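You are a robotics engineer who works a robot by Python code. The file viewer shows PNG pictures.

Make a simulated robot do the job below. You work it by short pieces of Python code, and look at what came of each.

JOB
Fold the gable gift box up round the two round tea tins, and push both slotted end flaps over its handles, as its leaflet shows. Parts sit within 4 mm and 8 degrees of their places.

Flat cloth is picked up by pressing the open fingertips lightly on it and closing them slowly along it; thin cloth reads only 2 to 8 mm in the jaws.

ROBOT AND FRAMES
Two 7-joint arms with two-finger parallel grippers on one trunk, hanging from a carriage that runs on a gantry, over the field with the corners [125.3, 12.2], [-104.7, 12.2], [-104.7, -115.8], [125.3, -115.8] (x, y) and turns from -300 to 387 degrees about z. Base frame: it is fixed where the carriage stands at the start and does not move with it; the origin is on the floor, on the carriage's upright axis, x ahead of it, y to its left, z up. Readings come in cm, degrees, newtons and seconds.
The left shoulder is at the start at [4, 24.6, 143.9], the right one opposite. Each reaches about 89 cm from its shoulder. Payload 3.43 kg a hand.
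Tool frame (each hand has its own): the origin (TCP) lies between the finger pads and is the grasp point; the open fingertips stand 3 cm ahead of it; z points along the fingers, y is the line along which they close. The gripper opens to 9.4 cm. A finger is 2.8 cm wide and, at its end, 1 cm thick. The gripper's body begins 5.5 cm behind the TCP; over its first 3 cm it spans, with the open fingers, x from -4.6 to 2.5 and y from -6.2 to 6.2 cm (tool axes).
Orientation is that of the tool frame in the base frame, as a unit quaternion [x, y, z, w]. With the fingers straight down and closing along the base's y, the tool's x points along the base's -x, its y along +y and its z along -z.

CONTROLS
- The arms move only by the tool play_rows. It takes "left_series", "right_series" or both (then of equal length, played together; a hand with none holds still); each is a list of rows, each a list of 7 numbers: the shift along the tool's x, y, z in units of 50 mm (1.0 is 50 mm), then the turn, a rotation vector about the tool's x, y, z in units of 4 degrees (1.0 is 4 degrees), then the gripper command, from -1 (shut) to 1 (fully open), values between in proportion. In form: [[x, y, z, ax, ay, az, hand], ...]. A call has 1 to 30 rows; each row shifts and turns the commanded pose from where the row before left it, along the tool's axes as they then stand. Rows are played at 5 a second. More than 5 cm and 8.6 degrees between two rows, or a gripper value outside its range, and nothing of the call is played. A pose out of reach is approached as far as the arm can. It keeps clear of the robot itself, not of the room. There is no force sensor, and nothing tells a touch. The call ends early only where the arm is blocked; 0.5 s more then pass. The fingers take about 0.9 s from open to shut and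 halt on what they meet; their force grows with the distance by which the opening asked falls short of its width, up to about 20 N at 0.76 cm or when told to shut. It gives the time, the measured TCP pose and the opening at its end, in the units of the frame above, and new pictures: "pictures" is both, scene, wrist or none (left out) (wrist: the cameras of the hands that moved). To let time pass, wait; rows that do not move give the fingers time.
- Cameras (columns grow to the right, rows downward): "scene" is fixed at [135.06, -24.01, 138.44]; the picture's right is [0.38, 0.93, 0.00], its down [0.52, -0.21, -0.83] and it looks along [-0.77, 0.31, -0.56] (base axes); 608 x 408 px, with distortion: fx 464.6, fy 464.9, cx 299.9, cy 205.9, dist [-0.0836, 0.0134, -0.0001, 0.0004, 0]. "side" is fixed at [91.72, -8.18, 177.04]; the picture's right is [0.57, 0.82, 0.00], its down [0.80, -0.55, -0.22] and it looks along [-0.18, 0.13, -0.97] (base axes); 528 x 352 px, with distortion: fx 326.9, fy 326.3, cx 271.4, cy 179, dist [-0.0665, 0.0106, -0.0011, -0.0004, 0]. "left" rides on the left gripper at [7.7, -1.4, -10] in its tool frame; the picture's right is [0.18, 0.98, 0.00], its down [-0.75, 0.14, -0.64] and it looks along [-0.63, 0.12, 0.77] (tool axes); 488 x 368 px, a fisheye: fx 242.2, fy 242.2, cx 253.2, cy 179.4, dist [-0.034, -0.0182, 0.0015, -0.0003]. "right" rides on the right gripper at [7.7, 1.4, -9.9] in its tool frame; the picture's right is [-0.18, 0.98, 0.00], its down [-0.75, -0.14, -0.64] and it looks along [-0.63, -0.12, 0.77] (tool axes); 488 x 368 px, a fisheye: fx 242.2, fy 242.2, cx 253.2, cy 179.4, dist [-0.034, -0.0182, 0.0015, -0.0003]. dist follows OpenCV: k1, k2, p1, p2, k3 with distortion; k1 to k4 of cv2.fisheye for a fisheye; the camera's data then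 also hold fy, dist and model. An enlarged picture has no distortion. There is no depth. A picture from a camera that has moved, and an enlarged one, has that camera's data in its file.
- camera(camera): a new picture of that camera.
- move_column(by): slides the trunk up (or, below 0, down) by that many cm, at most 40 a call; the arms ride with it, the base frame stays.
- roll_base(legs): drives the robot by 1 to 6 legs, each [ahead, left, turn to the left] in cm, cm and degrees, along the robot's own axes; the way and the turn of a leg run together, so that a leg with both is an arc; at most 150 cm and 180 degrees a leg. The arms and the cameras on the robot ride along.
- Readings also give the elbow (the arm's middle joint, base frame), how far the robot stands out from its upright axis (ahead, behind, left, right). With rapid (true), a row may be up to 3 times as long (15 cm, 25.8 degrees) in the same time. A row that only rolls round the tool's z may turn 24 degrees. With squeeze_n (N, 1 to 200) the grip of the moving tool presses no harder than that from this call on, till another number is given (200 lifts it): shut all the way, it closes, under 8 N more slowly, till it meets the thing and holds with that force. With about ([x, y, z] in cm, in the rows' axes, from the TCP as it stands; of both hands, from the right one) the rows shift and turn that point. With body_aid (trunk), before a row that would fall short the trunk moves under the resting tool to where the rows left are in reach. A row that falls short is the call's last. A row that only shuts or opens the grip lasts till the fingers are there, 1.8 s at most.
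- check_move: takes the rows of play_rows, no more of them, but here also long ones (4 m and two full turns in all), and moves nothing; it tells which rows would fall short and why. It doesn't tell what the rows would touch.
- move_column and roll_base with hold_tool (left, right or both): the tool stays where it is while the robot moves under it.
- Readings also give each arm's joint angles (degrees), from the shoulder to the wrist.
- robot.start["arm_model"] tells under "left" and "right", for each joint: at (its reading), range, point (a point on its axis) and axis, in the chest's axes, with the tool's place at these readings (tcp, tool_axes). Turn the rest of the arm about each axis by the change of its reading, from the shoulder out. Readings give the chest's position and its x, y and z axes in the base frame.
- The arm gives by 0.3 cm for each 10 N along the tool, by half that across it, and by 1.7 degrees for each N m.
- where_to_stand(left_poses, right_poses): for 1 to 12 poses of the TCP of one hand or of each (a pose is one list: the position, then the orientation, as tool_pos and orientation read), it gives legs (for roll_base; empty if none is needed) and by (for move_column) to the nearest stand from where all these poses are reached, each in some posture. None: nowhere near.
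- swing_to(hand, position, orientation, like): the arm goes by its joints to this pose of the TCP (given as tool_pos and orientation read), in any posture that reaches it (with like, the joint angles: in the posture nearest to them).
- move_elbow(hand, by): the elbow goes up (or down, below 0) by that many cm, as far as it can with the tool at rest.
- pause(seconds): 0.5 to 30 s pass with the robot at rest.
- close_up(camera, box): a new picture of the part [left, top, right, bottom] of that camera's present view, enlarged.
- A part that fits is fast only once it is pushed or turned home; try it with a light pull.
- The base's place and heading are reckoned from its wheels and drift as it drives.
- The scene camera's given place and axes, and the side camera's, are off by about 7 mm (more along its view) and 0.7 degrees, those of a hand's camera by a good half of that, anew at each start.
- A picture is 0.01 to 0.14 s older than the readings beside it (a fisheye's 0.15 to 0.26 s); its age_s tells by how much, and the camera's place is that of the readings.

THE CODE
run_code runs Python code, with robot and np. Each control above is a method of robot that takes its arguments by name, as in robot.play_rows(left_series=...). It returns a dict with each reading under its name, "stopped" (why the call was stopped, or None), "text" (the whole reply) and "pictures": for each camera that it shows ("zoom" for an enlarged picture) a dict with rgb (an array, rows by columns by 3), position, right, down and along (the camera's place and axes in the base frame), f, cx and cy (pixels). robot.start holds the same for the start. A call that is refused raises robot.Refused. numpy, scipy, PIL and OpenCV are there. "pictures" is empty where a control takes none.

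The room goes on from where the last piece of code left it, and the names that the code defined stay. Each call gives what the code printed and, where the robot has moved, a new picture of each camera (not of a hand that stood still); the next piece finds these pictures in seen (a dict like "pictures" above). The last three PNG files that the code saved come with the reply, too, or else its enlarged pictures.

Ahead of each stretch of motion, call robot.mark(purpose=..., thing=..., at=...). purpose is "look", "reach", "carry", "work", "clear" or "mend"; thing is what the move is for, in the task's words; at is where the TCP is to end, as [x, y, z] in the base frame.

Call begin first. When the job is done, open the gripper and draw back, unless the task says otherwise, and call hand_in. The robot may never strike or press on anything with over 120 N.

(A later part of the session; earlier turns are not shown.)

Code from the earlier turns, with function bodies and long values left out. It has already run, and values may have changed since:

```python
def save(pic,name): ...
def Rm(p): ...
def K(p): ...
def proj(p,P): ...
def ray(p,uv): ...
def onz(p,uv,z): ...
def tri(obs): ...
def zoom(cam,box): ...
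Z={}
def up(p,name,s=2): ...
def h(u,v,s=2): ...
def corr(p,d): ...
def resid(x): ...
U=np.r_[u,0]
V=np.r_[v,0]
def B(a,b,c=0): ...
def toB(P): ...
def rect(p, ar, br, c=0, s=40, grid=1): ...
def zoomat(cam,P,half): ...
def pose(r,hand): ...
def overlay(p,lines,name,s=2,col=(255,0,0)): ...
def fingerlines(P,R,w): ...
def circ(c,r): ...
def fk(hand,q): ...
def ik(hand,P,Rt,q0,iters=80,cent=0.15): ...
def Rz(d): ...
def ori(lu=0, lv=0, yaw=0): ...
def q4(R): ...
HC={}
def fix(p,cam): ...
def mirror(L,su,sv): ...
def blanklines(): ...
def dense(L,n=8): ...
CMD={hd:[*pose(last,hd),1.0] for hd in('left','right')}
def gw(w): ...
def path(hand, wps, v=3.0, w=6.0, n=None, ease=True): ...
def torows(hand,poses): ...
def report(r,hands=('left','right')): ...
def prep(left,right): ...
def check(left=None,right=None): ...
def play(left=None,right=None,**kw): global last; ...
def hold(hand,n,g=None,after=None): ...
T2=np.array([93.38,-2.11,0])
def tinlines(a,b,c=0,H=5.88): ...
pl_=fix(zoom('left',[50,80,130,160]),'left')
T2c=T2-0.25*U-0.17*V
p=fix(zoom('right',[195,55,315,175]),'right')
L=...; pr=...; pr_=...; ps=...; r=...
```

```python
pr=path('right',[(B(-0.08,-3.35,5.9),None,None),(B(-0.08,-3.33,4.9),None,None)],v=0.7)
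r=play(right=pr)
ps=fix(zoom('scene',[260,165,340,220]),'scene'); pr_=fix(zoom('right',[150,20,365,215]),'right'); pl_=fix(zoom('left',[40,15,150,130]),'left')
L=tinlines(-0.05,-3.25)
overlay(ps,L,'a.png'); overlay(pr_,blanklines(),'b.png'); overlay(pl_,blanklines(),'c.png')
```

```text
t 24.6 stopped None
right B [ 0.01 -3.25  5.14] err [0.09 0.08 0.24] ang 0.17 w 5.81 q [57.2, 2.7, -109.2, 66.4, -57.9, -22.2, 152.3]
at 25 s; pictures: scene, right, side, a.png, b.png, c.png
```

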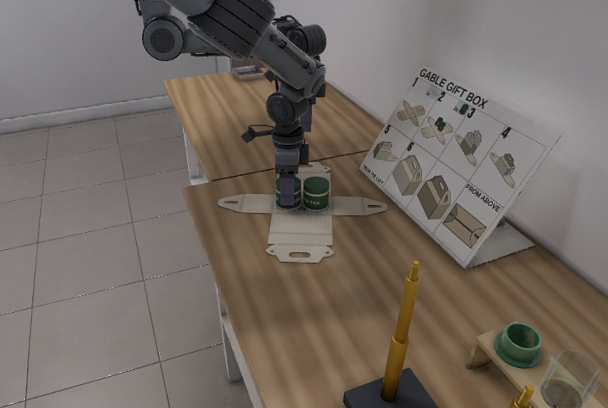

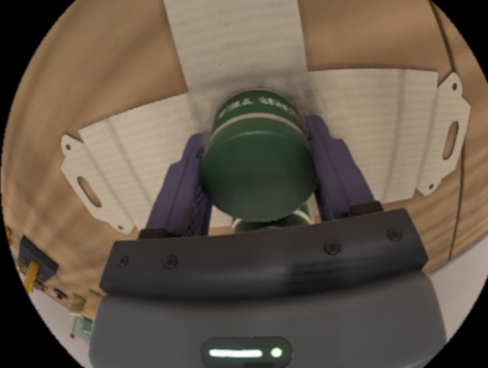

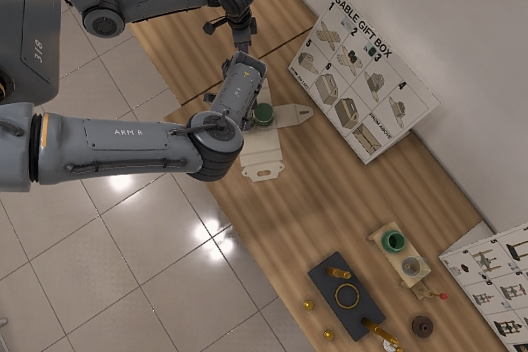

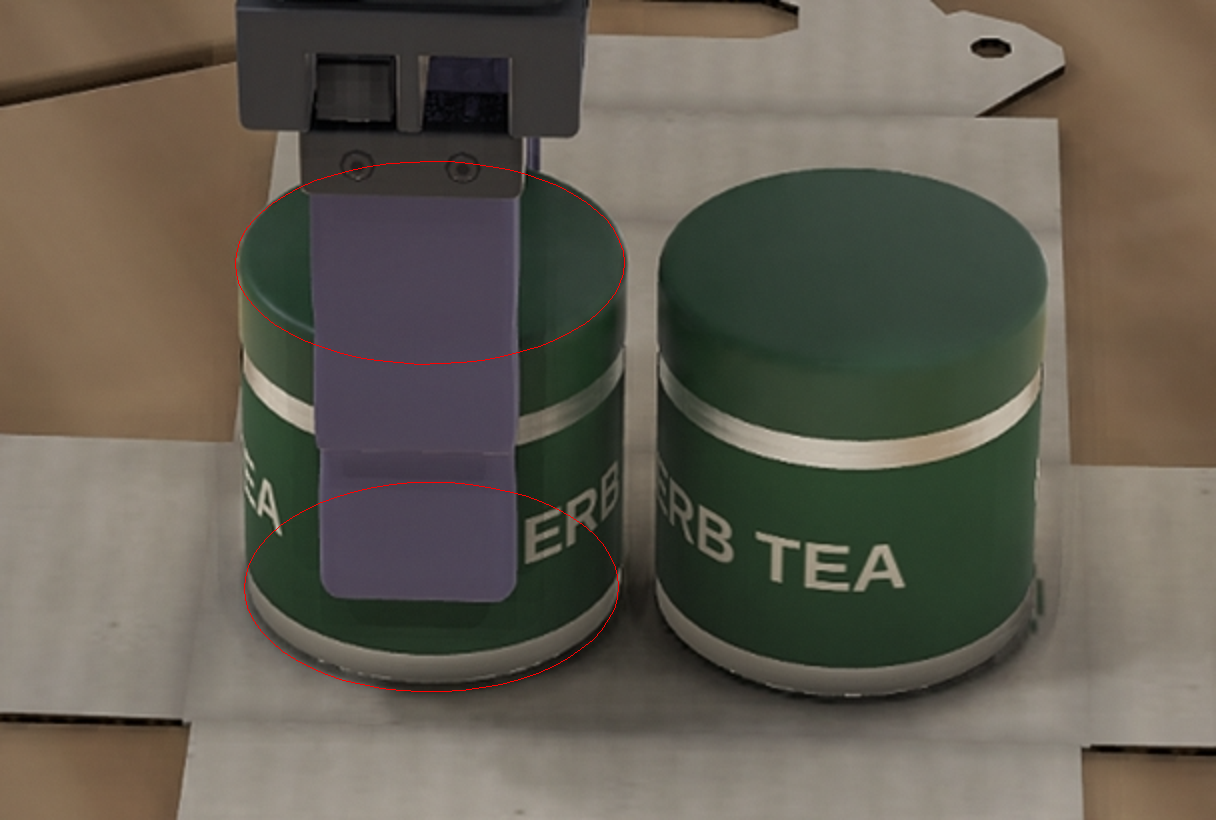

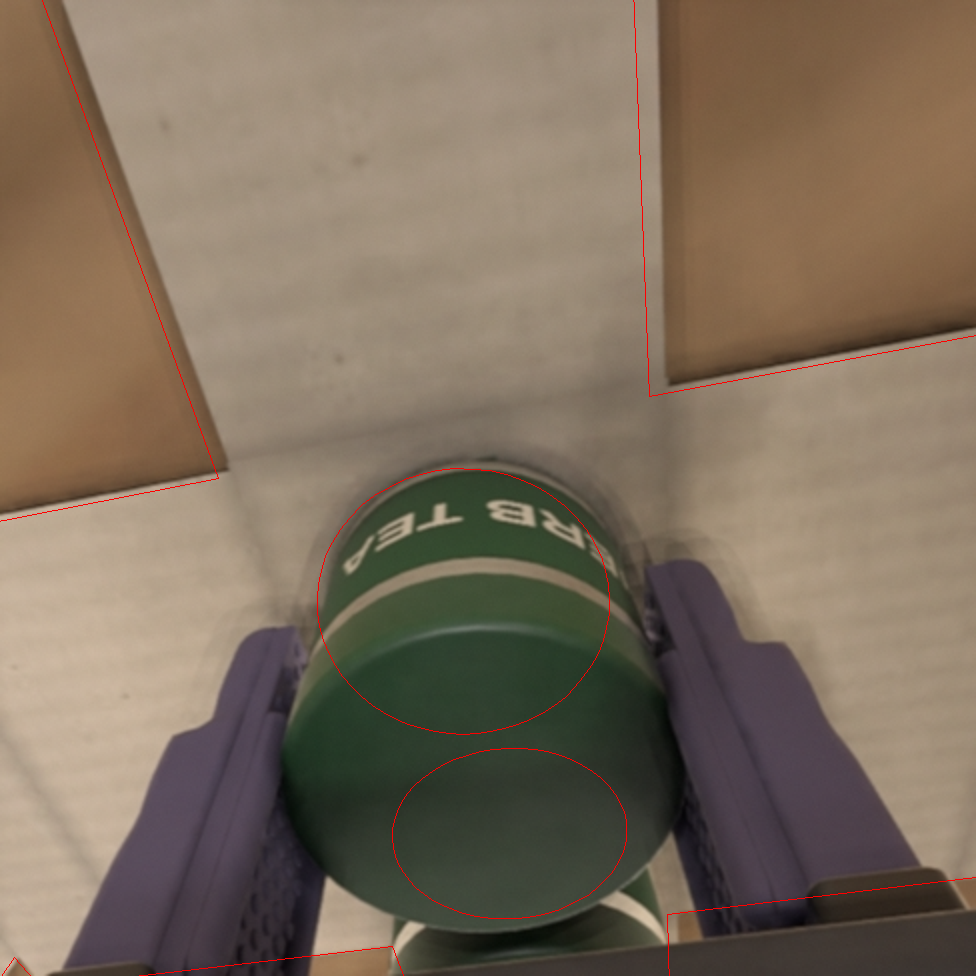

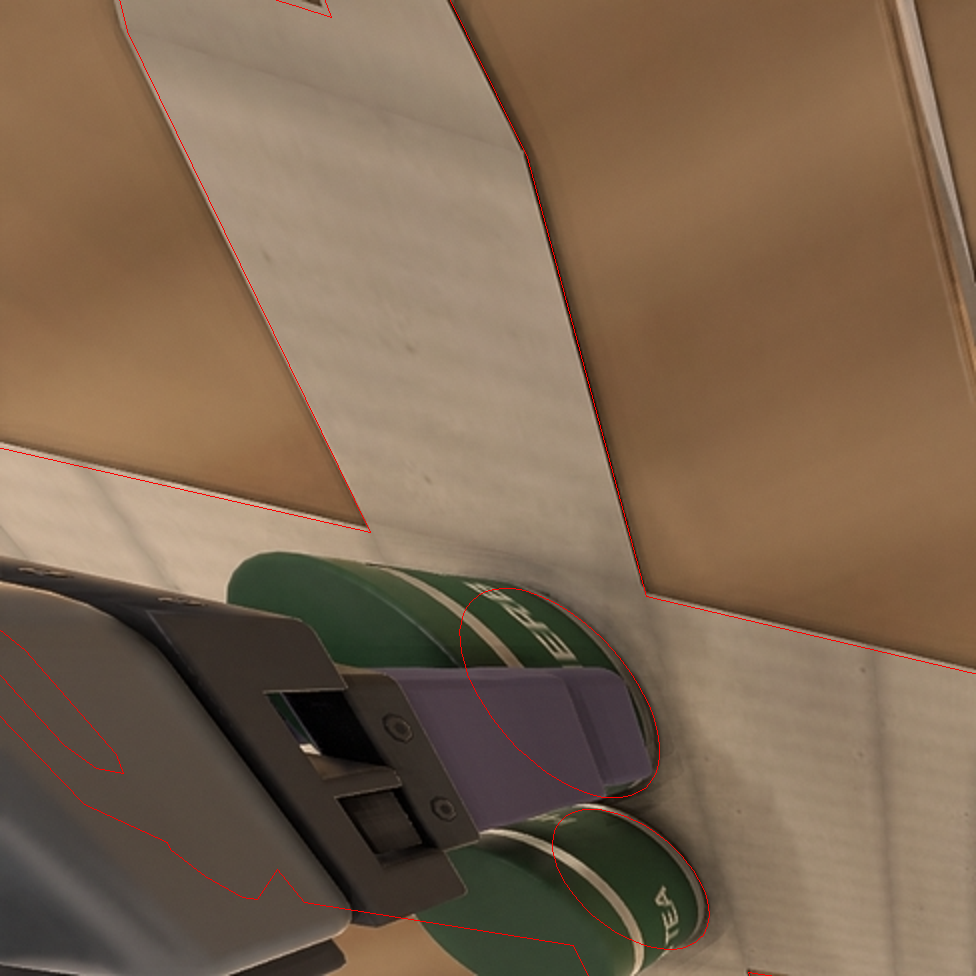

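```python
robot.mark(purpose='clear',thing='second round tea tin',at=[float(x) for x in B(0,-3.3,10.3)])
r=play(right=hold('right',1,gw(8.0)))
robot.mark(purpose='reach',thing='handles of the long walls',at=[float(x) for x in B(19.57,0,3)])
pr=path('right',[(B(0.1,-3.3,9.8),None,None),(B(3,-2.9,10.8),None,gw(7)),(B(14,-0.5,9),None,gw(2.0)),(B(19.57,-0.05,4.8),None,gw(2.0))],v=3.2)
pl=path('left',[(B(-19.57,-0.05,4.8),None,gw(2.0))],n=len(pr))
check(pl,pr)
r=play(pl,pr)
Z['r4']=fix(zoom('right',[190,70,330,210]),'right'); Z['l4']=fix(zoom('left',[180,70,320,210]),'left')
overlay(Z['r4'],blanklines()+fingerlines(*pose(r,'right'),r['right_gripper_width']),'a.png')
overlay(Z['l4'],blanklines()+fingerlines(*pose(r,'left'),r['left_gripper_width']),'b.png')
Z['s4']=fix(zoom('scene',[260,210,340,275]),'scene')
overlay(Z['s4'],blanklines()+fingerlines(*pose(r,'right'),r['right_gripper_width']),'c.png')
```

```text
t 25.4 stopped None
right B [-0.   -3.4   4.88] err [ 0.08 -0.07 -0.02] ang 0.17 w 7.98 q [57.0, 2.6, -109.3, 66.0, -57.7, -22.1, 152.1]
11 rows: every row is in reach
t 28.1 stopped None
left B [-19.68   0.01   4.88] err [-0.11  0.06  0.08] ang 0.21 w 2.02 q [2.6, 7.3, -7.0, 80.5, -44.6, -79.3, 51.2]
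right B [19.6  -0.04  4.72] err [ 0.03  0.01 -0.08] ang 0.29 w 1.98 q [61.6, 28.8, -112.8, 78.6, -49.0, -17.5, 137.8]
at 28 s; pictures: scene, right, left, side, a.png, b.png, c.png
```

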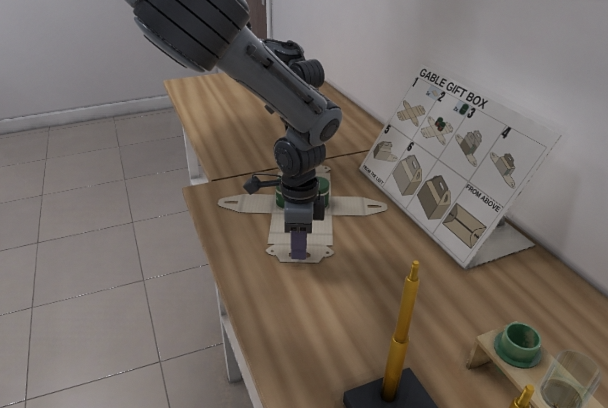

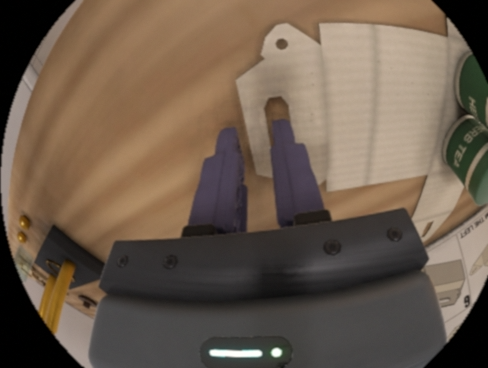

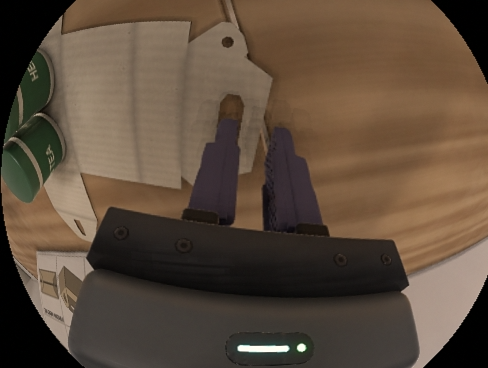

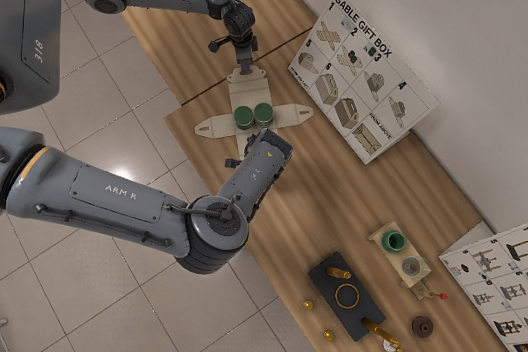

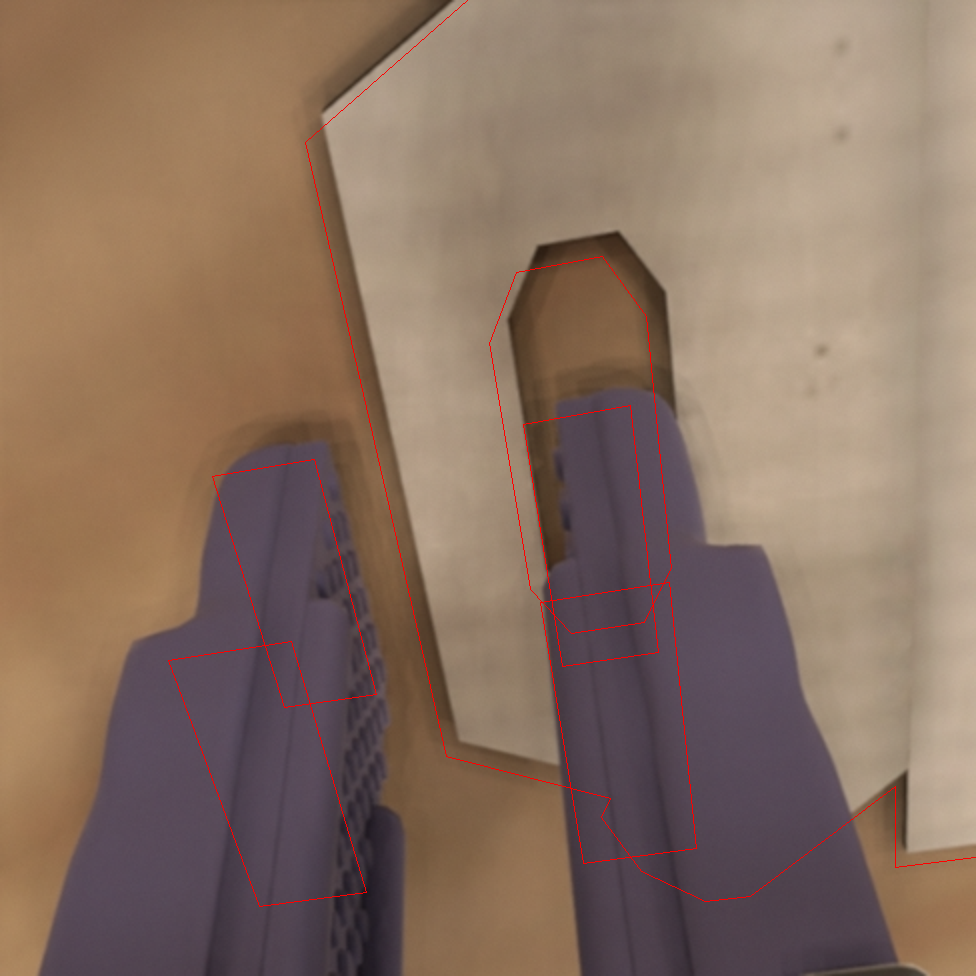

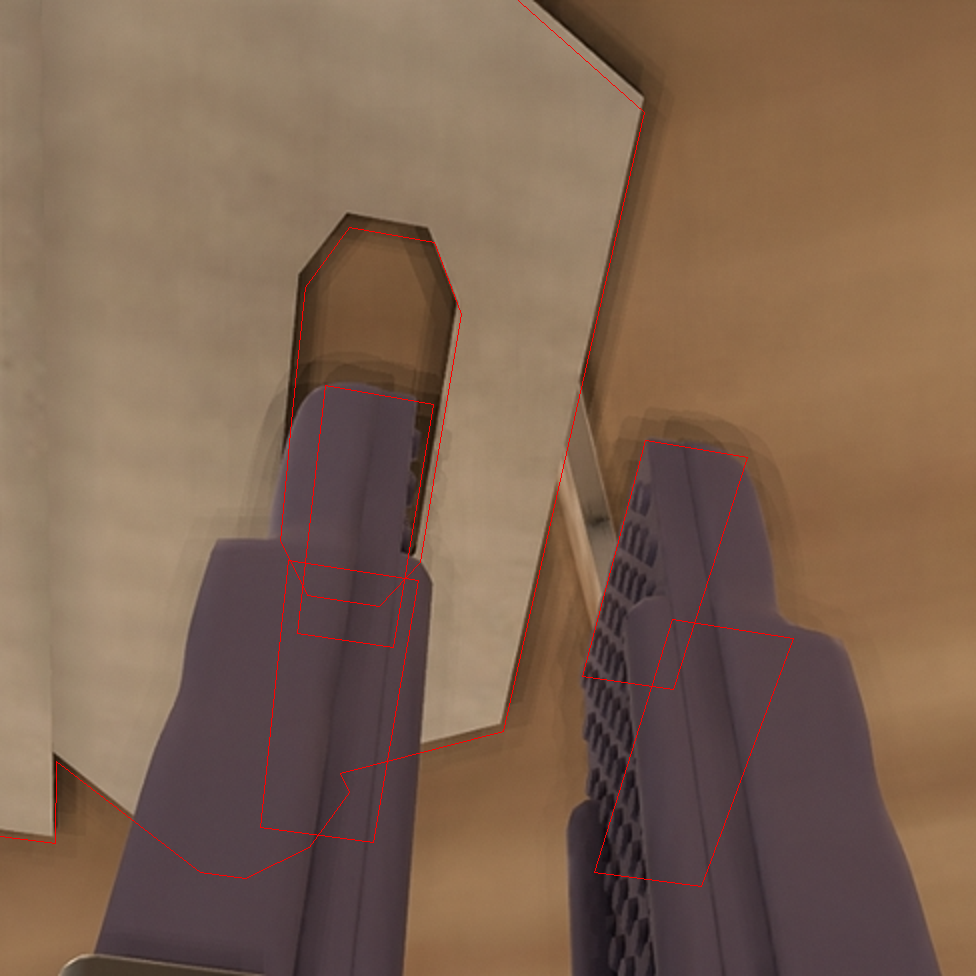

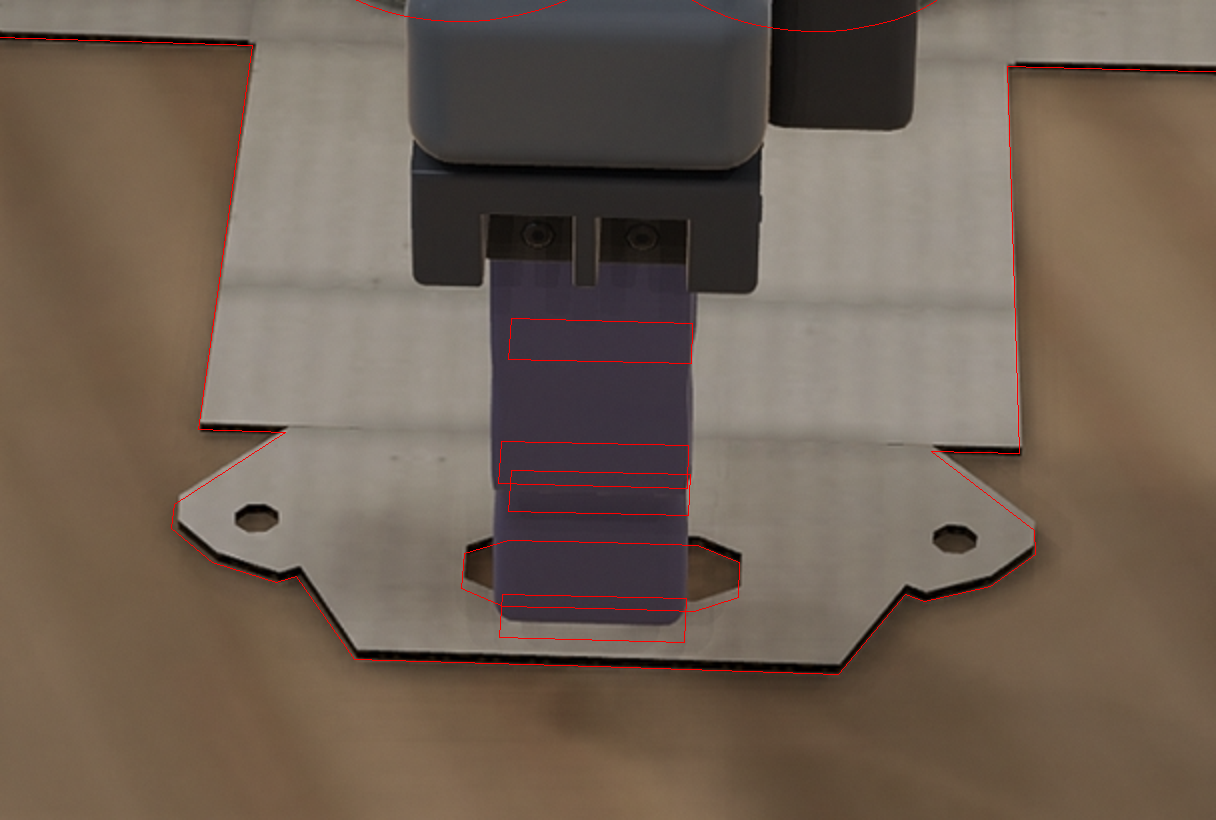

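```python
HC['right'][:3]+=[-0.21,0.145,0]; HC['left'][:3]+=[0.06,0.03,0]
pr=path('right',[(B(19.55,-0.12,3.4),None,None),(B(19.55,-0.12,2.65),None,None)],n=5)
pl=path('left',[(B(-19.5,-0.17,3.4),None,None),(B(-19.5,-0.17,2.65),None,None)],n=5)
r=play(pl,pr); print(r['chest position'])
def handviews(r,box_r=[190,70,330,210],box_l=[180,70,320,210],lines=None):
    a=fix(zoom('right',box_r),'right'); b=fix(zoom('left',box_l),'left')
    overlay(a,lines or [],'a.png'); overlay(b,lines or [],'b.png'); return a,b
handviews(r,[215,90,315,190],[195,90,295,190],blanklines())
p=fix(zoom('scene',[270,230,330,275]),'scene'); up(p,'c.png')
```

```text
t 29.4 stopped None
left B [-19.47  -0.26   2.65] err [ 0.03 -0.09 -0.  ] ang 0.21 w 1.97 q [3.5, 9.3, -11.0, 76.7, -41.0, -75.0, 51.0]
right B [19.61 -0.12  2.75] err [0.06 0.   0.1 ] ang 0.17 w 1.98 q [59.3, 26.9, -112.9, 74.2, -47.1, -16.8, 135.8]
[36.1, -25.89, 143.93]
at 29 s; pictures: scene, right, left, side, a.png, b.png, c.png
```

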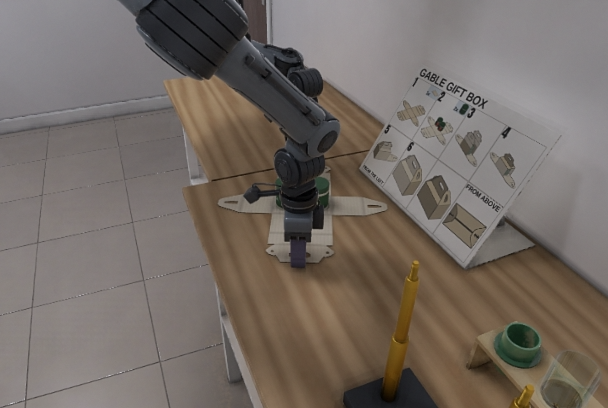

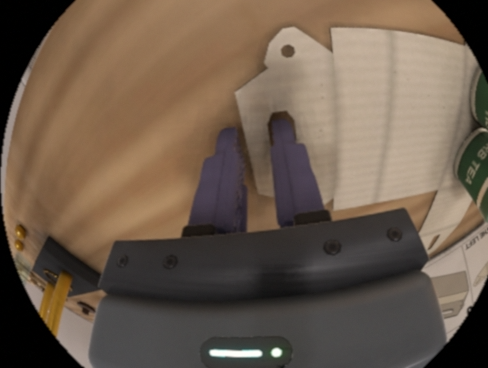

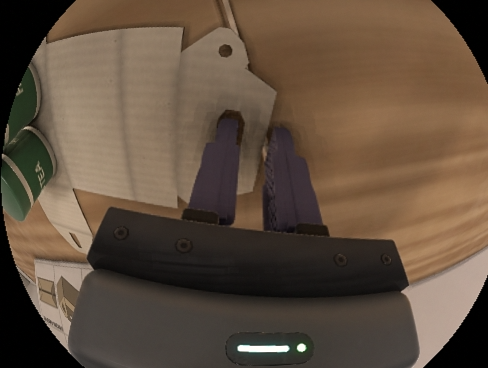

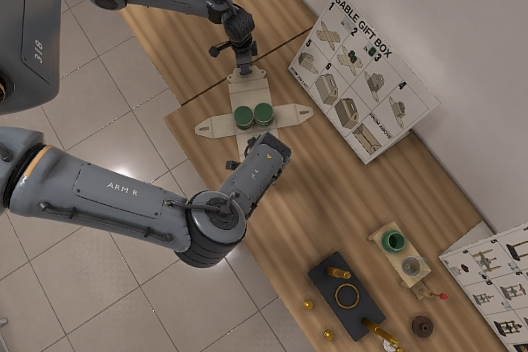

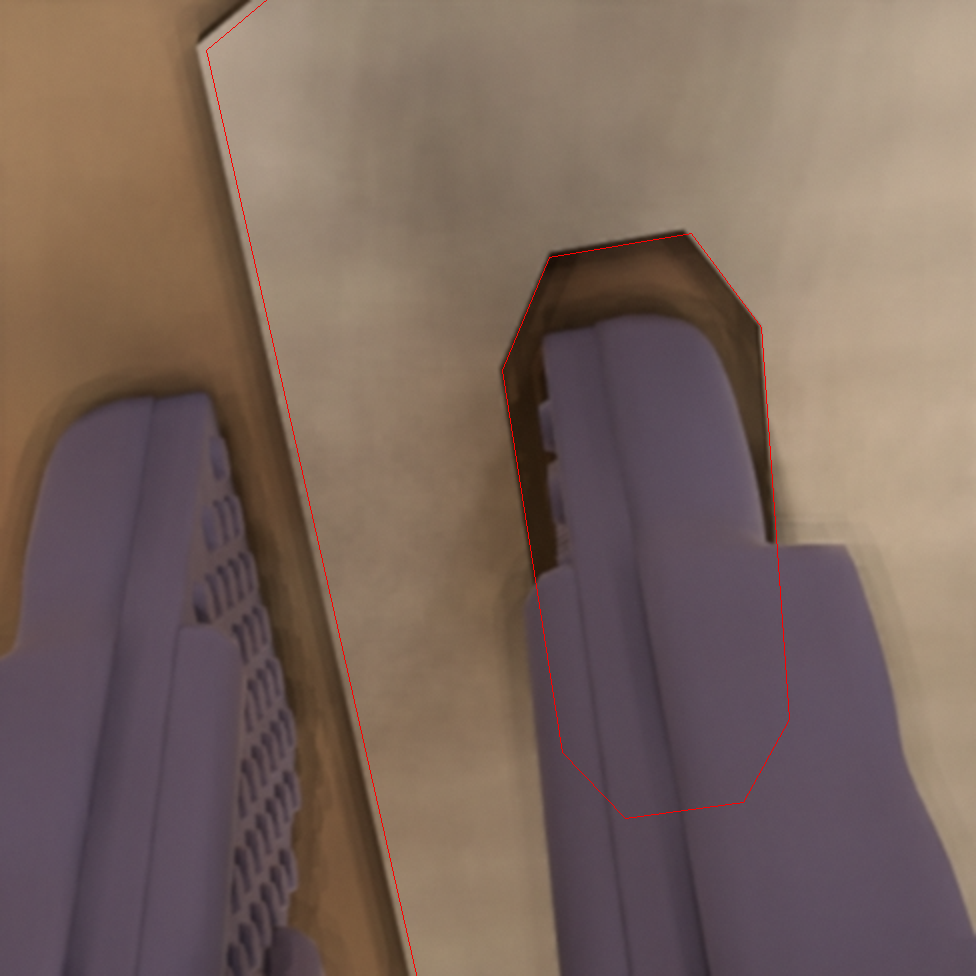

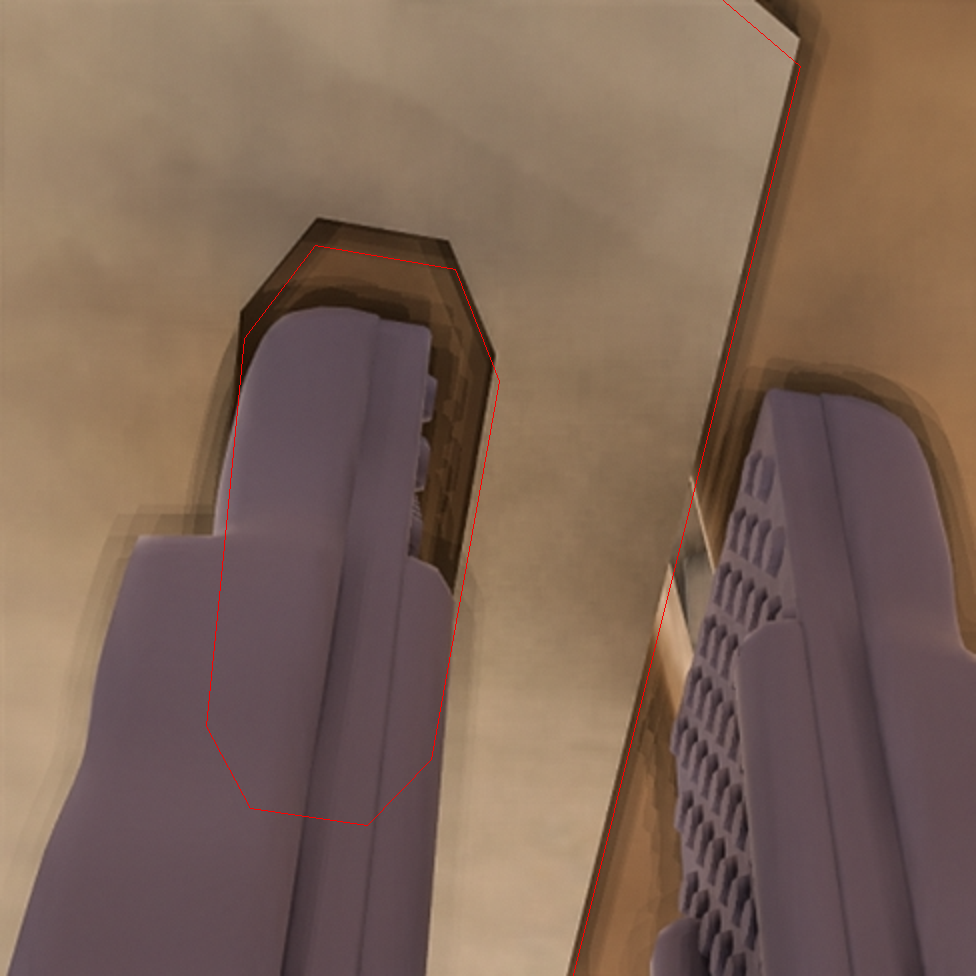

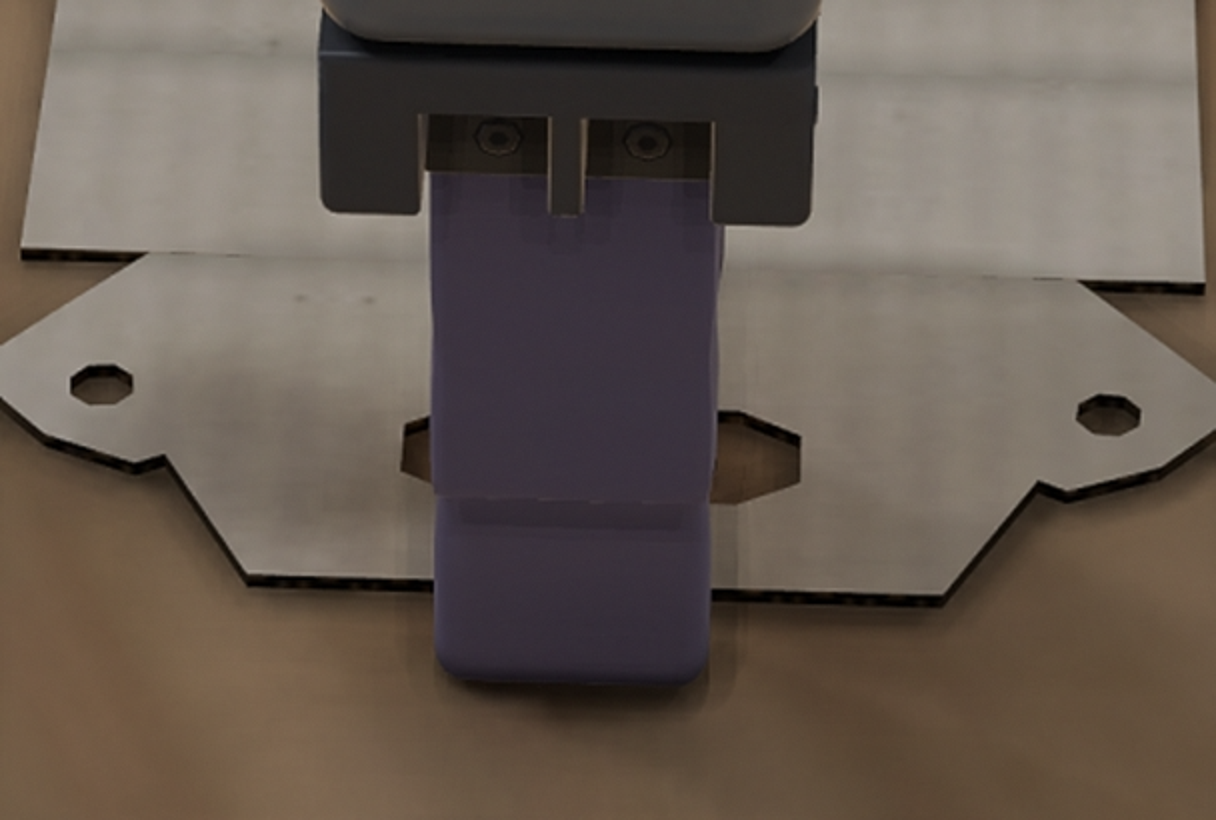

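```python
pr=[(B(19.53,-0.12,2.6),ori(),gw(2.0))]*2; pl=[(B(-19.55,-0.15,2.48),ori(),gw(2.0))]*2
pr+=hold('right',3,-1,pr); pl+=hold('left',3,-1,pl)
r=play(pl,pr); print(r['chest position'])
handviews(r,[215,90,315,190],[195,90,295,190],blanklines())
```

```text
t 30.9 stopped None
left B [-19.66  -0.21   2.67] err [-0.11 -0.06  0.19] ang 0.13 w 1.29 q [3.6, 9.3, -11.0, 76.6, -40.9, -74.9, 50.9]
right B [19.55 -0.05  2.71] err [0.02 0.07 0.11] ang 0.17 w 1.25 q [59.3, 26.8, -112.8, 74.0, -47.2, -16.7, 135.8]
[36.09, -25.85, 143.92]
at 31 s; pictures: scene, right, left, side, a.png, b.png
```

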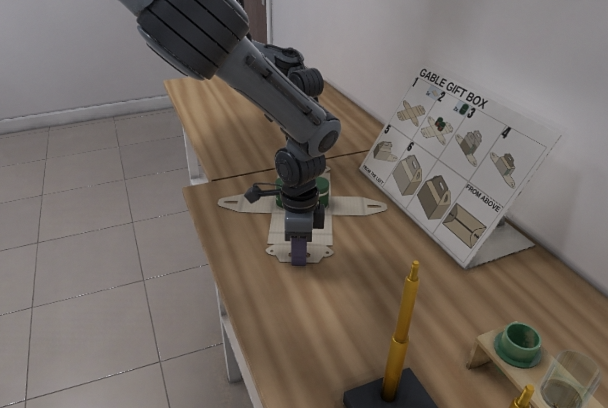

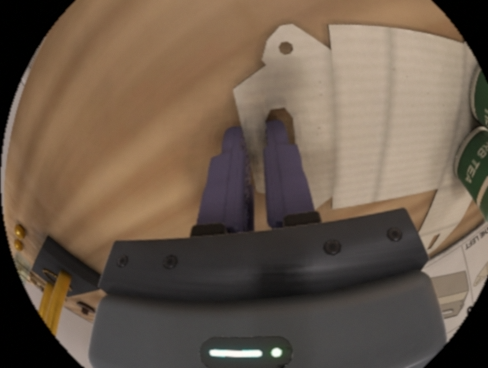

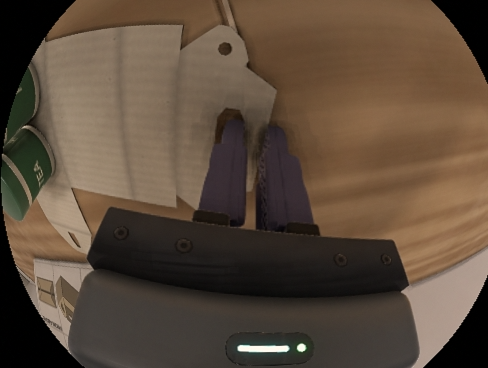

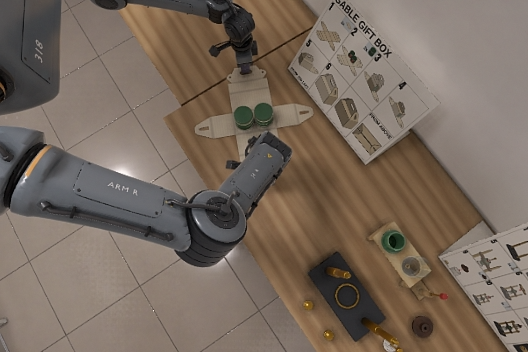

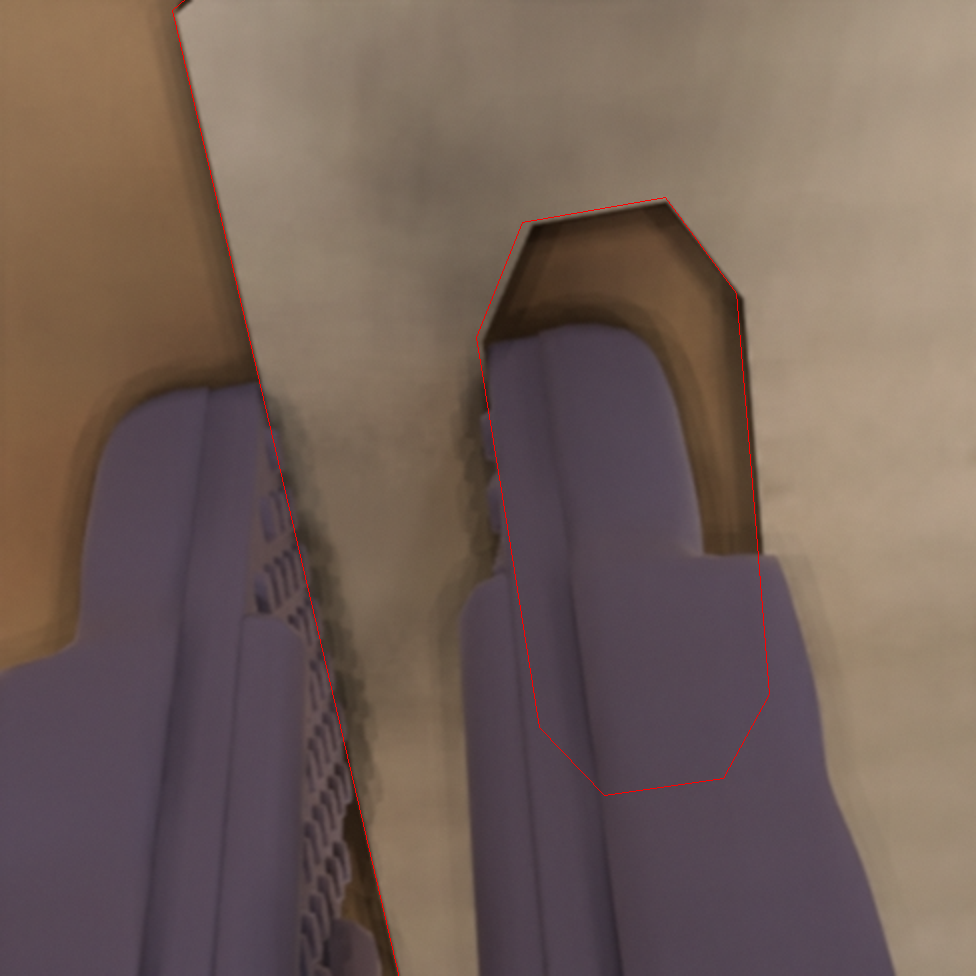

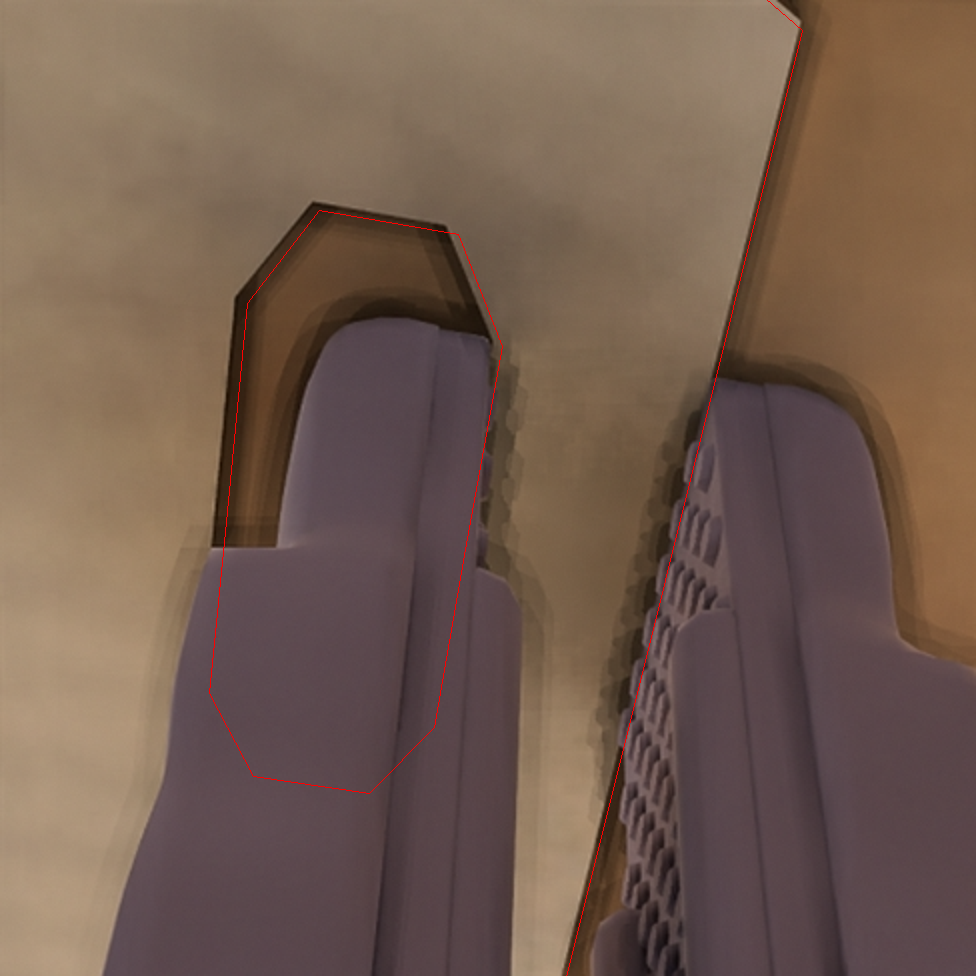

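```python
ZC=2.69  # TCP height with the tips on the table
def wallpose(sg,th,ph,psi,v0):
    c=lambda d:np.cos(np.radians(d)); s=lambda d:np.sin(np.radians(d))
    a=3.88+7.16*c(th)+3.72*c(th+ph); z=7.16*s(th)+3.72*s(th+ph)
    d=19.55-14.76
    a+=d*c(psi)-2.9*s(psi); z+=d*s(psi)+2.9*c(psi)+(ZC-2.9)
    return B(sg*a,v0,z),ori(-sg*psi),-1
seq=[(0,3,0),(1,9,1),(3,16,2),(7,21,3),(13,24,4),(20,25,4),(28,25,4),(35,25,4),(41,25,4),(45,25,4)]
robot.mark(purpose='work',thing='long walls of the gift box',at=[float(x) for x in wallpose(1,95,22,4,-0.1)[0]])
pr=[wallpose(1,*s_,-0.1) for s_ in seq]; pl=[wallpose(-1,*s_,-0.15) for s_ in seq]
check(pl,pr)
r=play(pl,pr)
handviews(r,[190,20,440,230],[50,20,300,230],blanklines())
p=fix(zoom('scene',[215,140,395,275]),'scene'); up(p,'c.png')
```

```text
10 rows: every row is in reach
t 33.4 stopped None
left B [-14.82  -0.3   11.69] err [-0.03 -0.15  0.11] ang 0.23 w 0.0 q [1.2, 0.0, -7.9, 92.0, -43.7, -95.4, 51.7]
right B [14.96  0.03 11.63] err [0.17 0.13 0.05] ang 0.28 w 0.01 q [66.7, 24.9, -108.1, 86.8, -64.1, -21.6, 150.8]
at 33 s; pictures: scene, right, left, side, a.png, b.png, c.png
```

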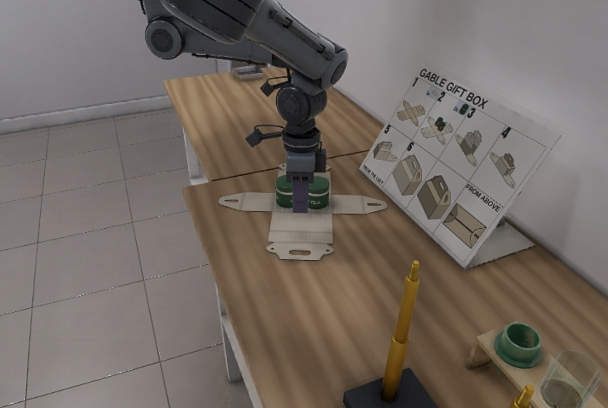

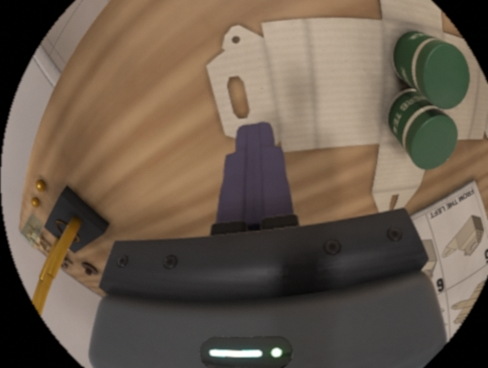

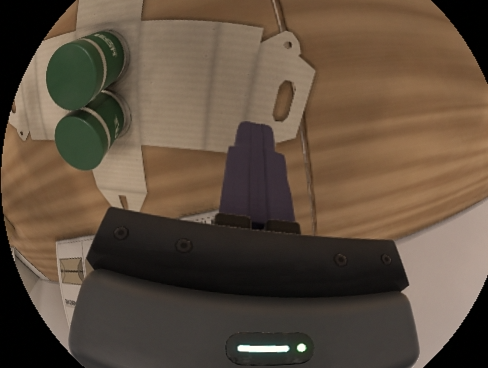

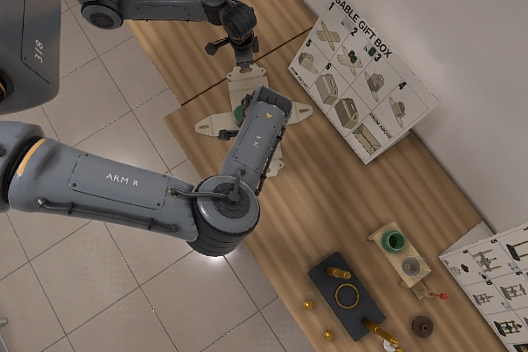

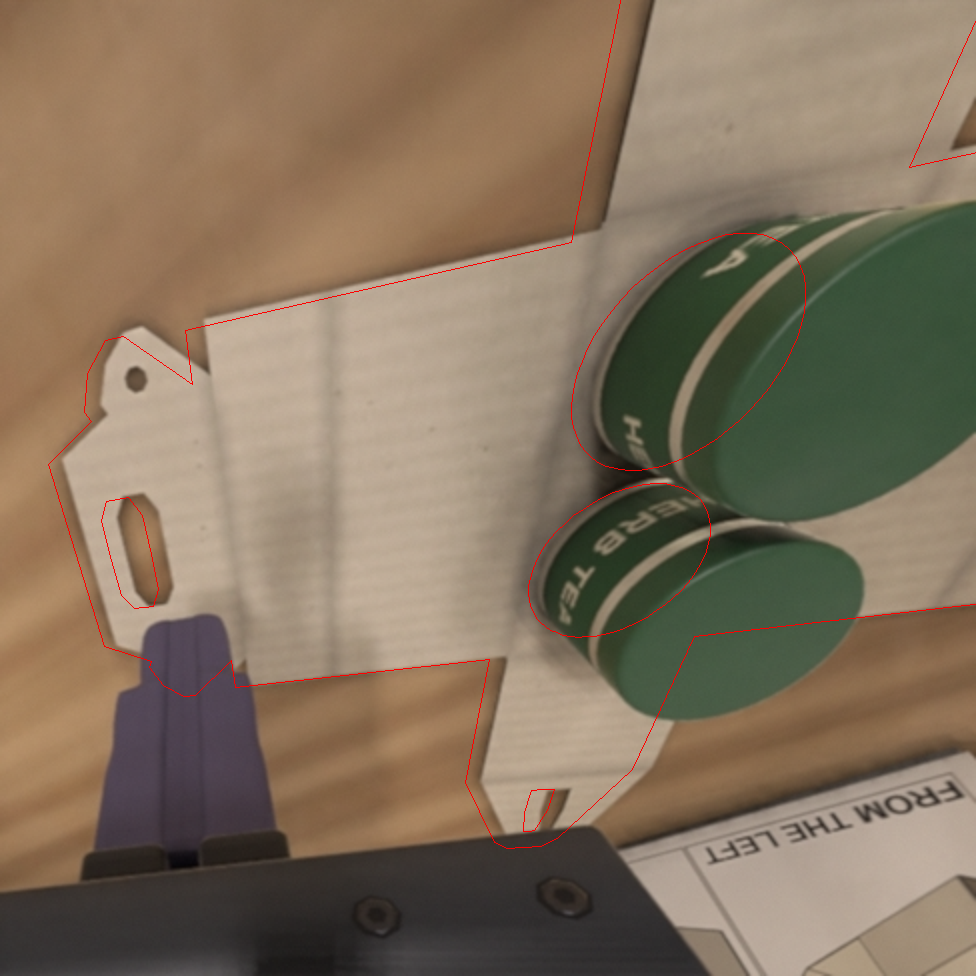

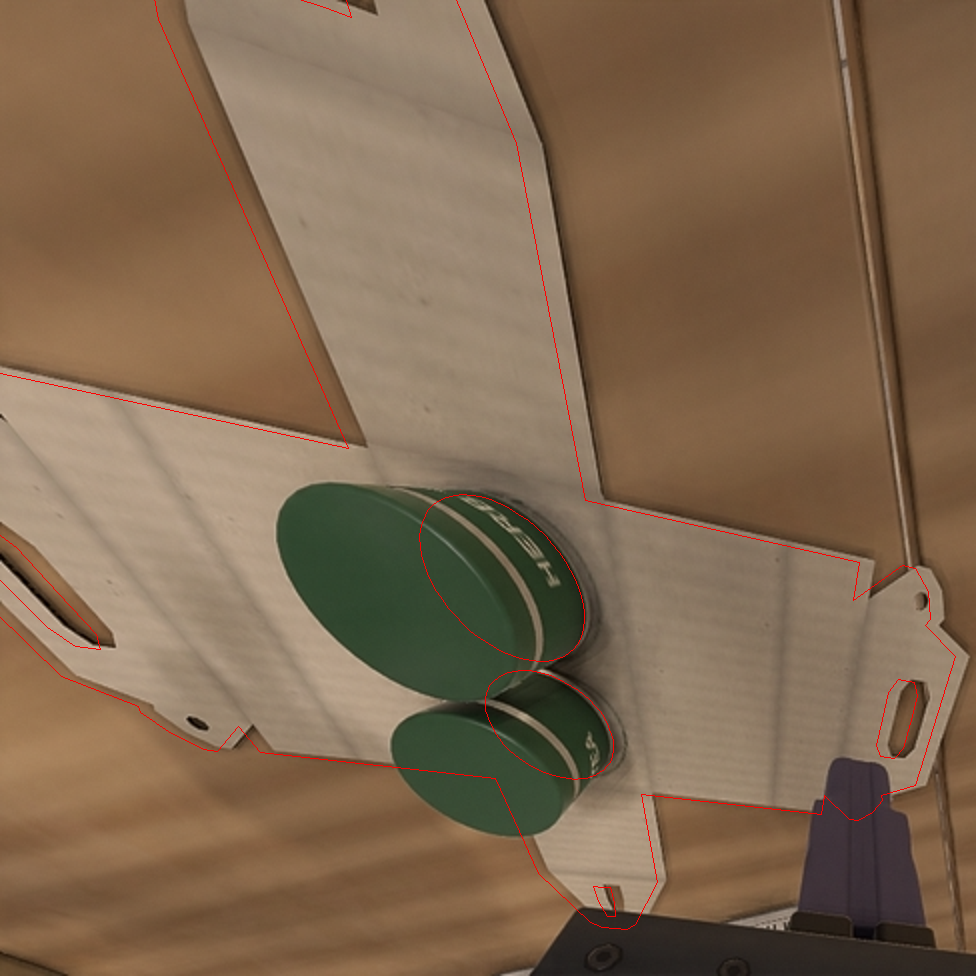

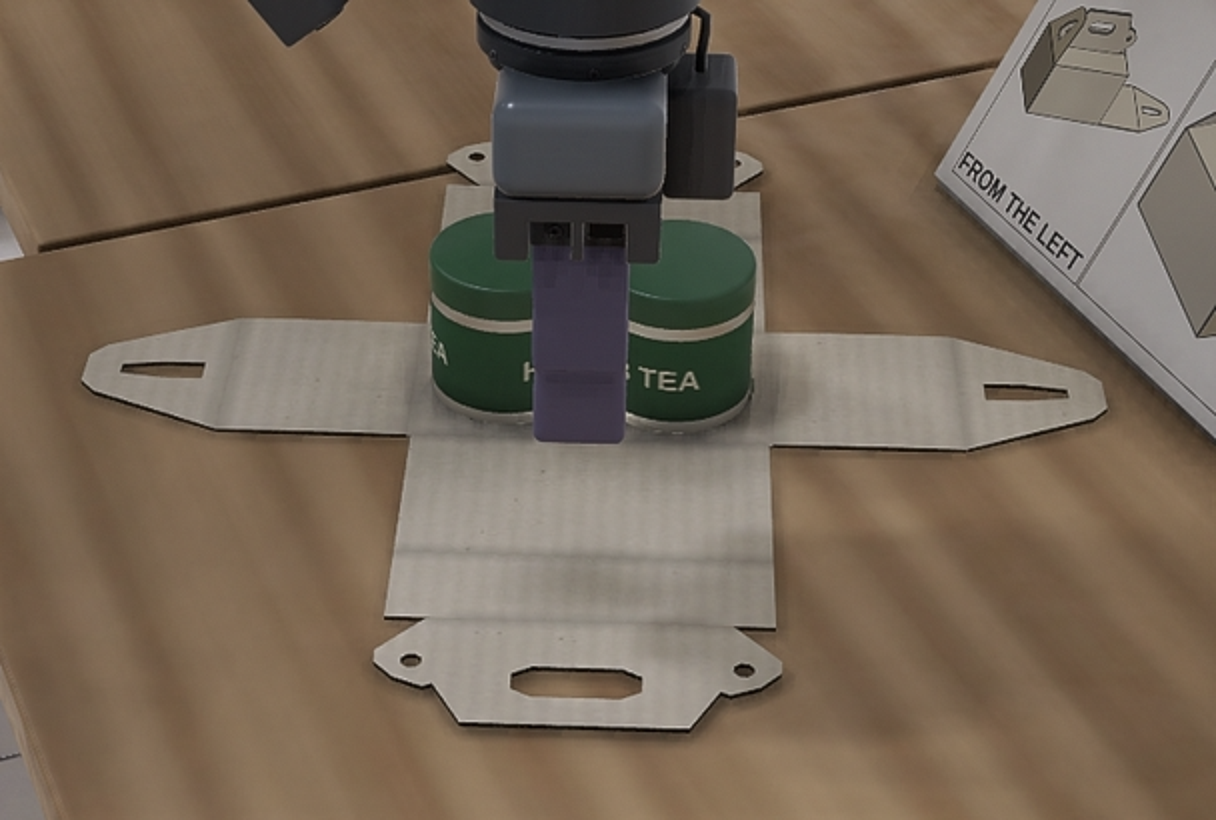

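```python
Z['a']=fix(zoom('right',[195,10,300,150]),'right'); Z['b']=fix(zoom('left',[220,10,330,160]),'left'); Z['c']=fix(zoom('scene',[255,220,345,275]),'scene')
up(Z['a'],'a.png'); up(Z['b'],'b.png'); up(Z['c'],'c.png')
```

```text
at 33 s; pictures: a.png, b.png, c.png
```

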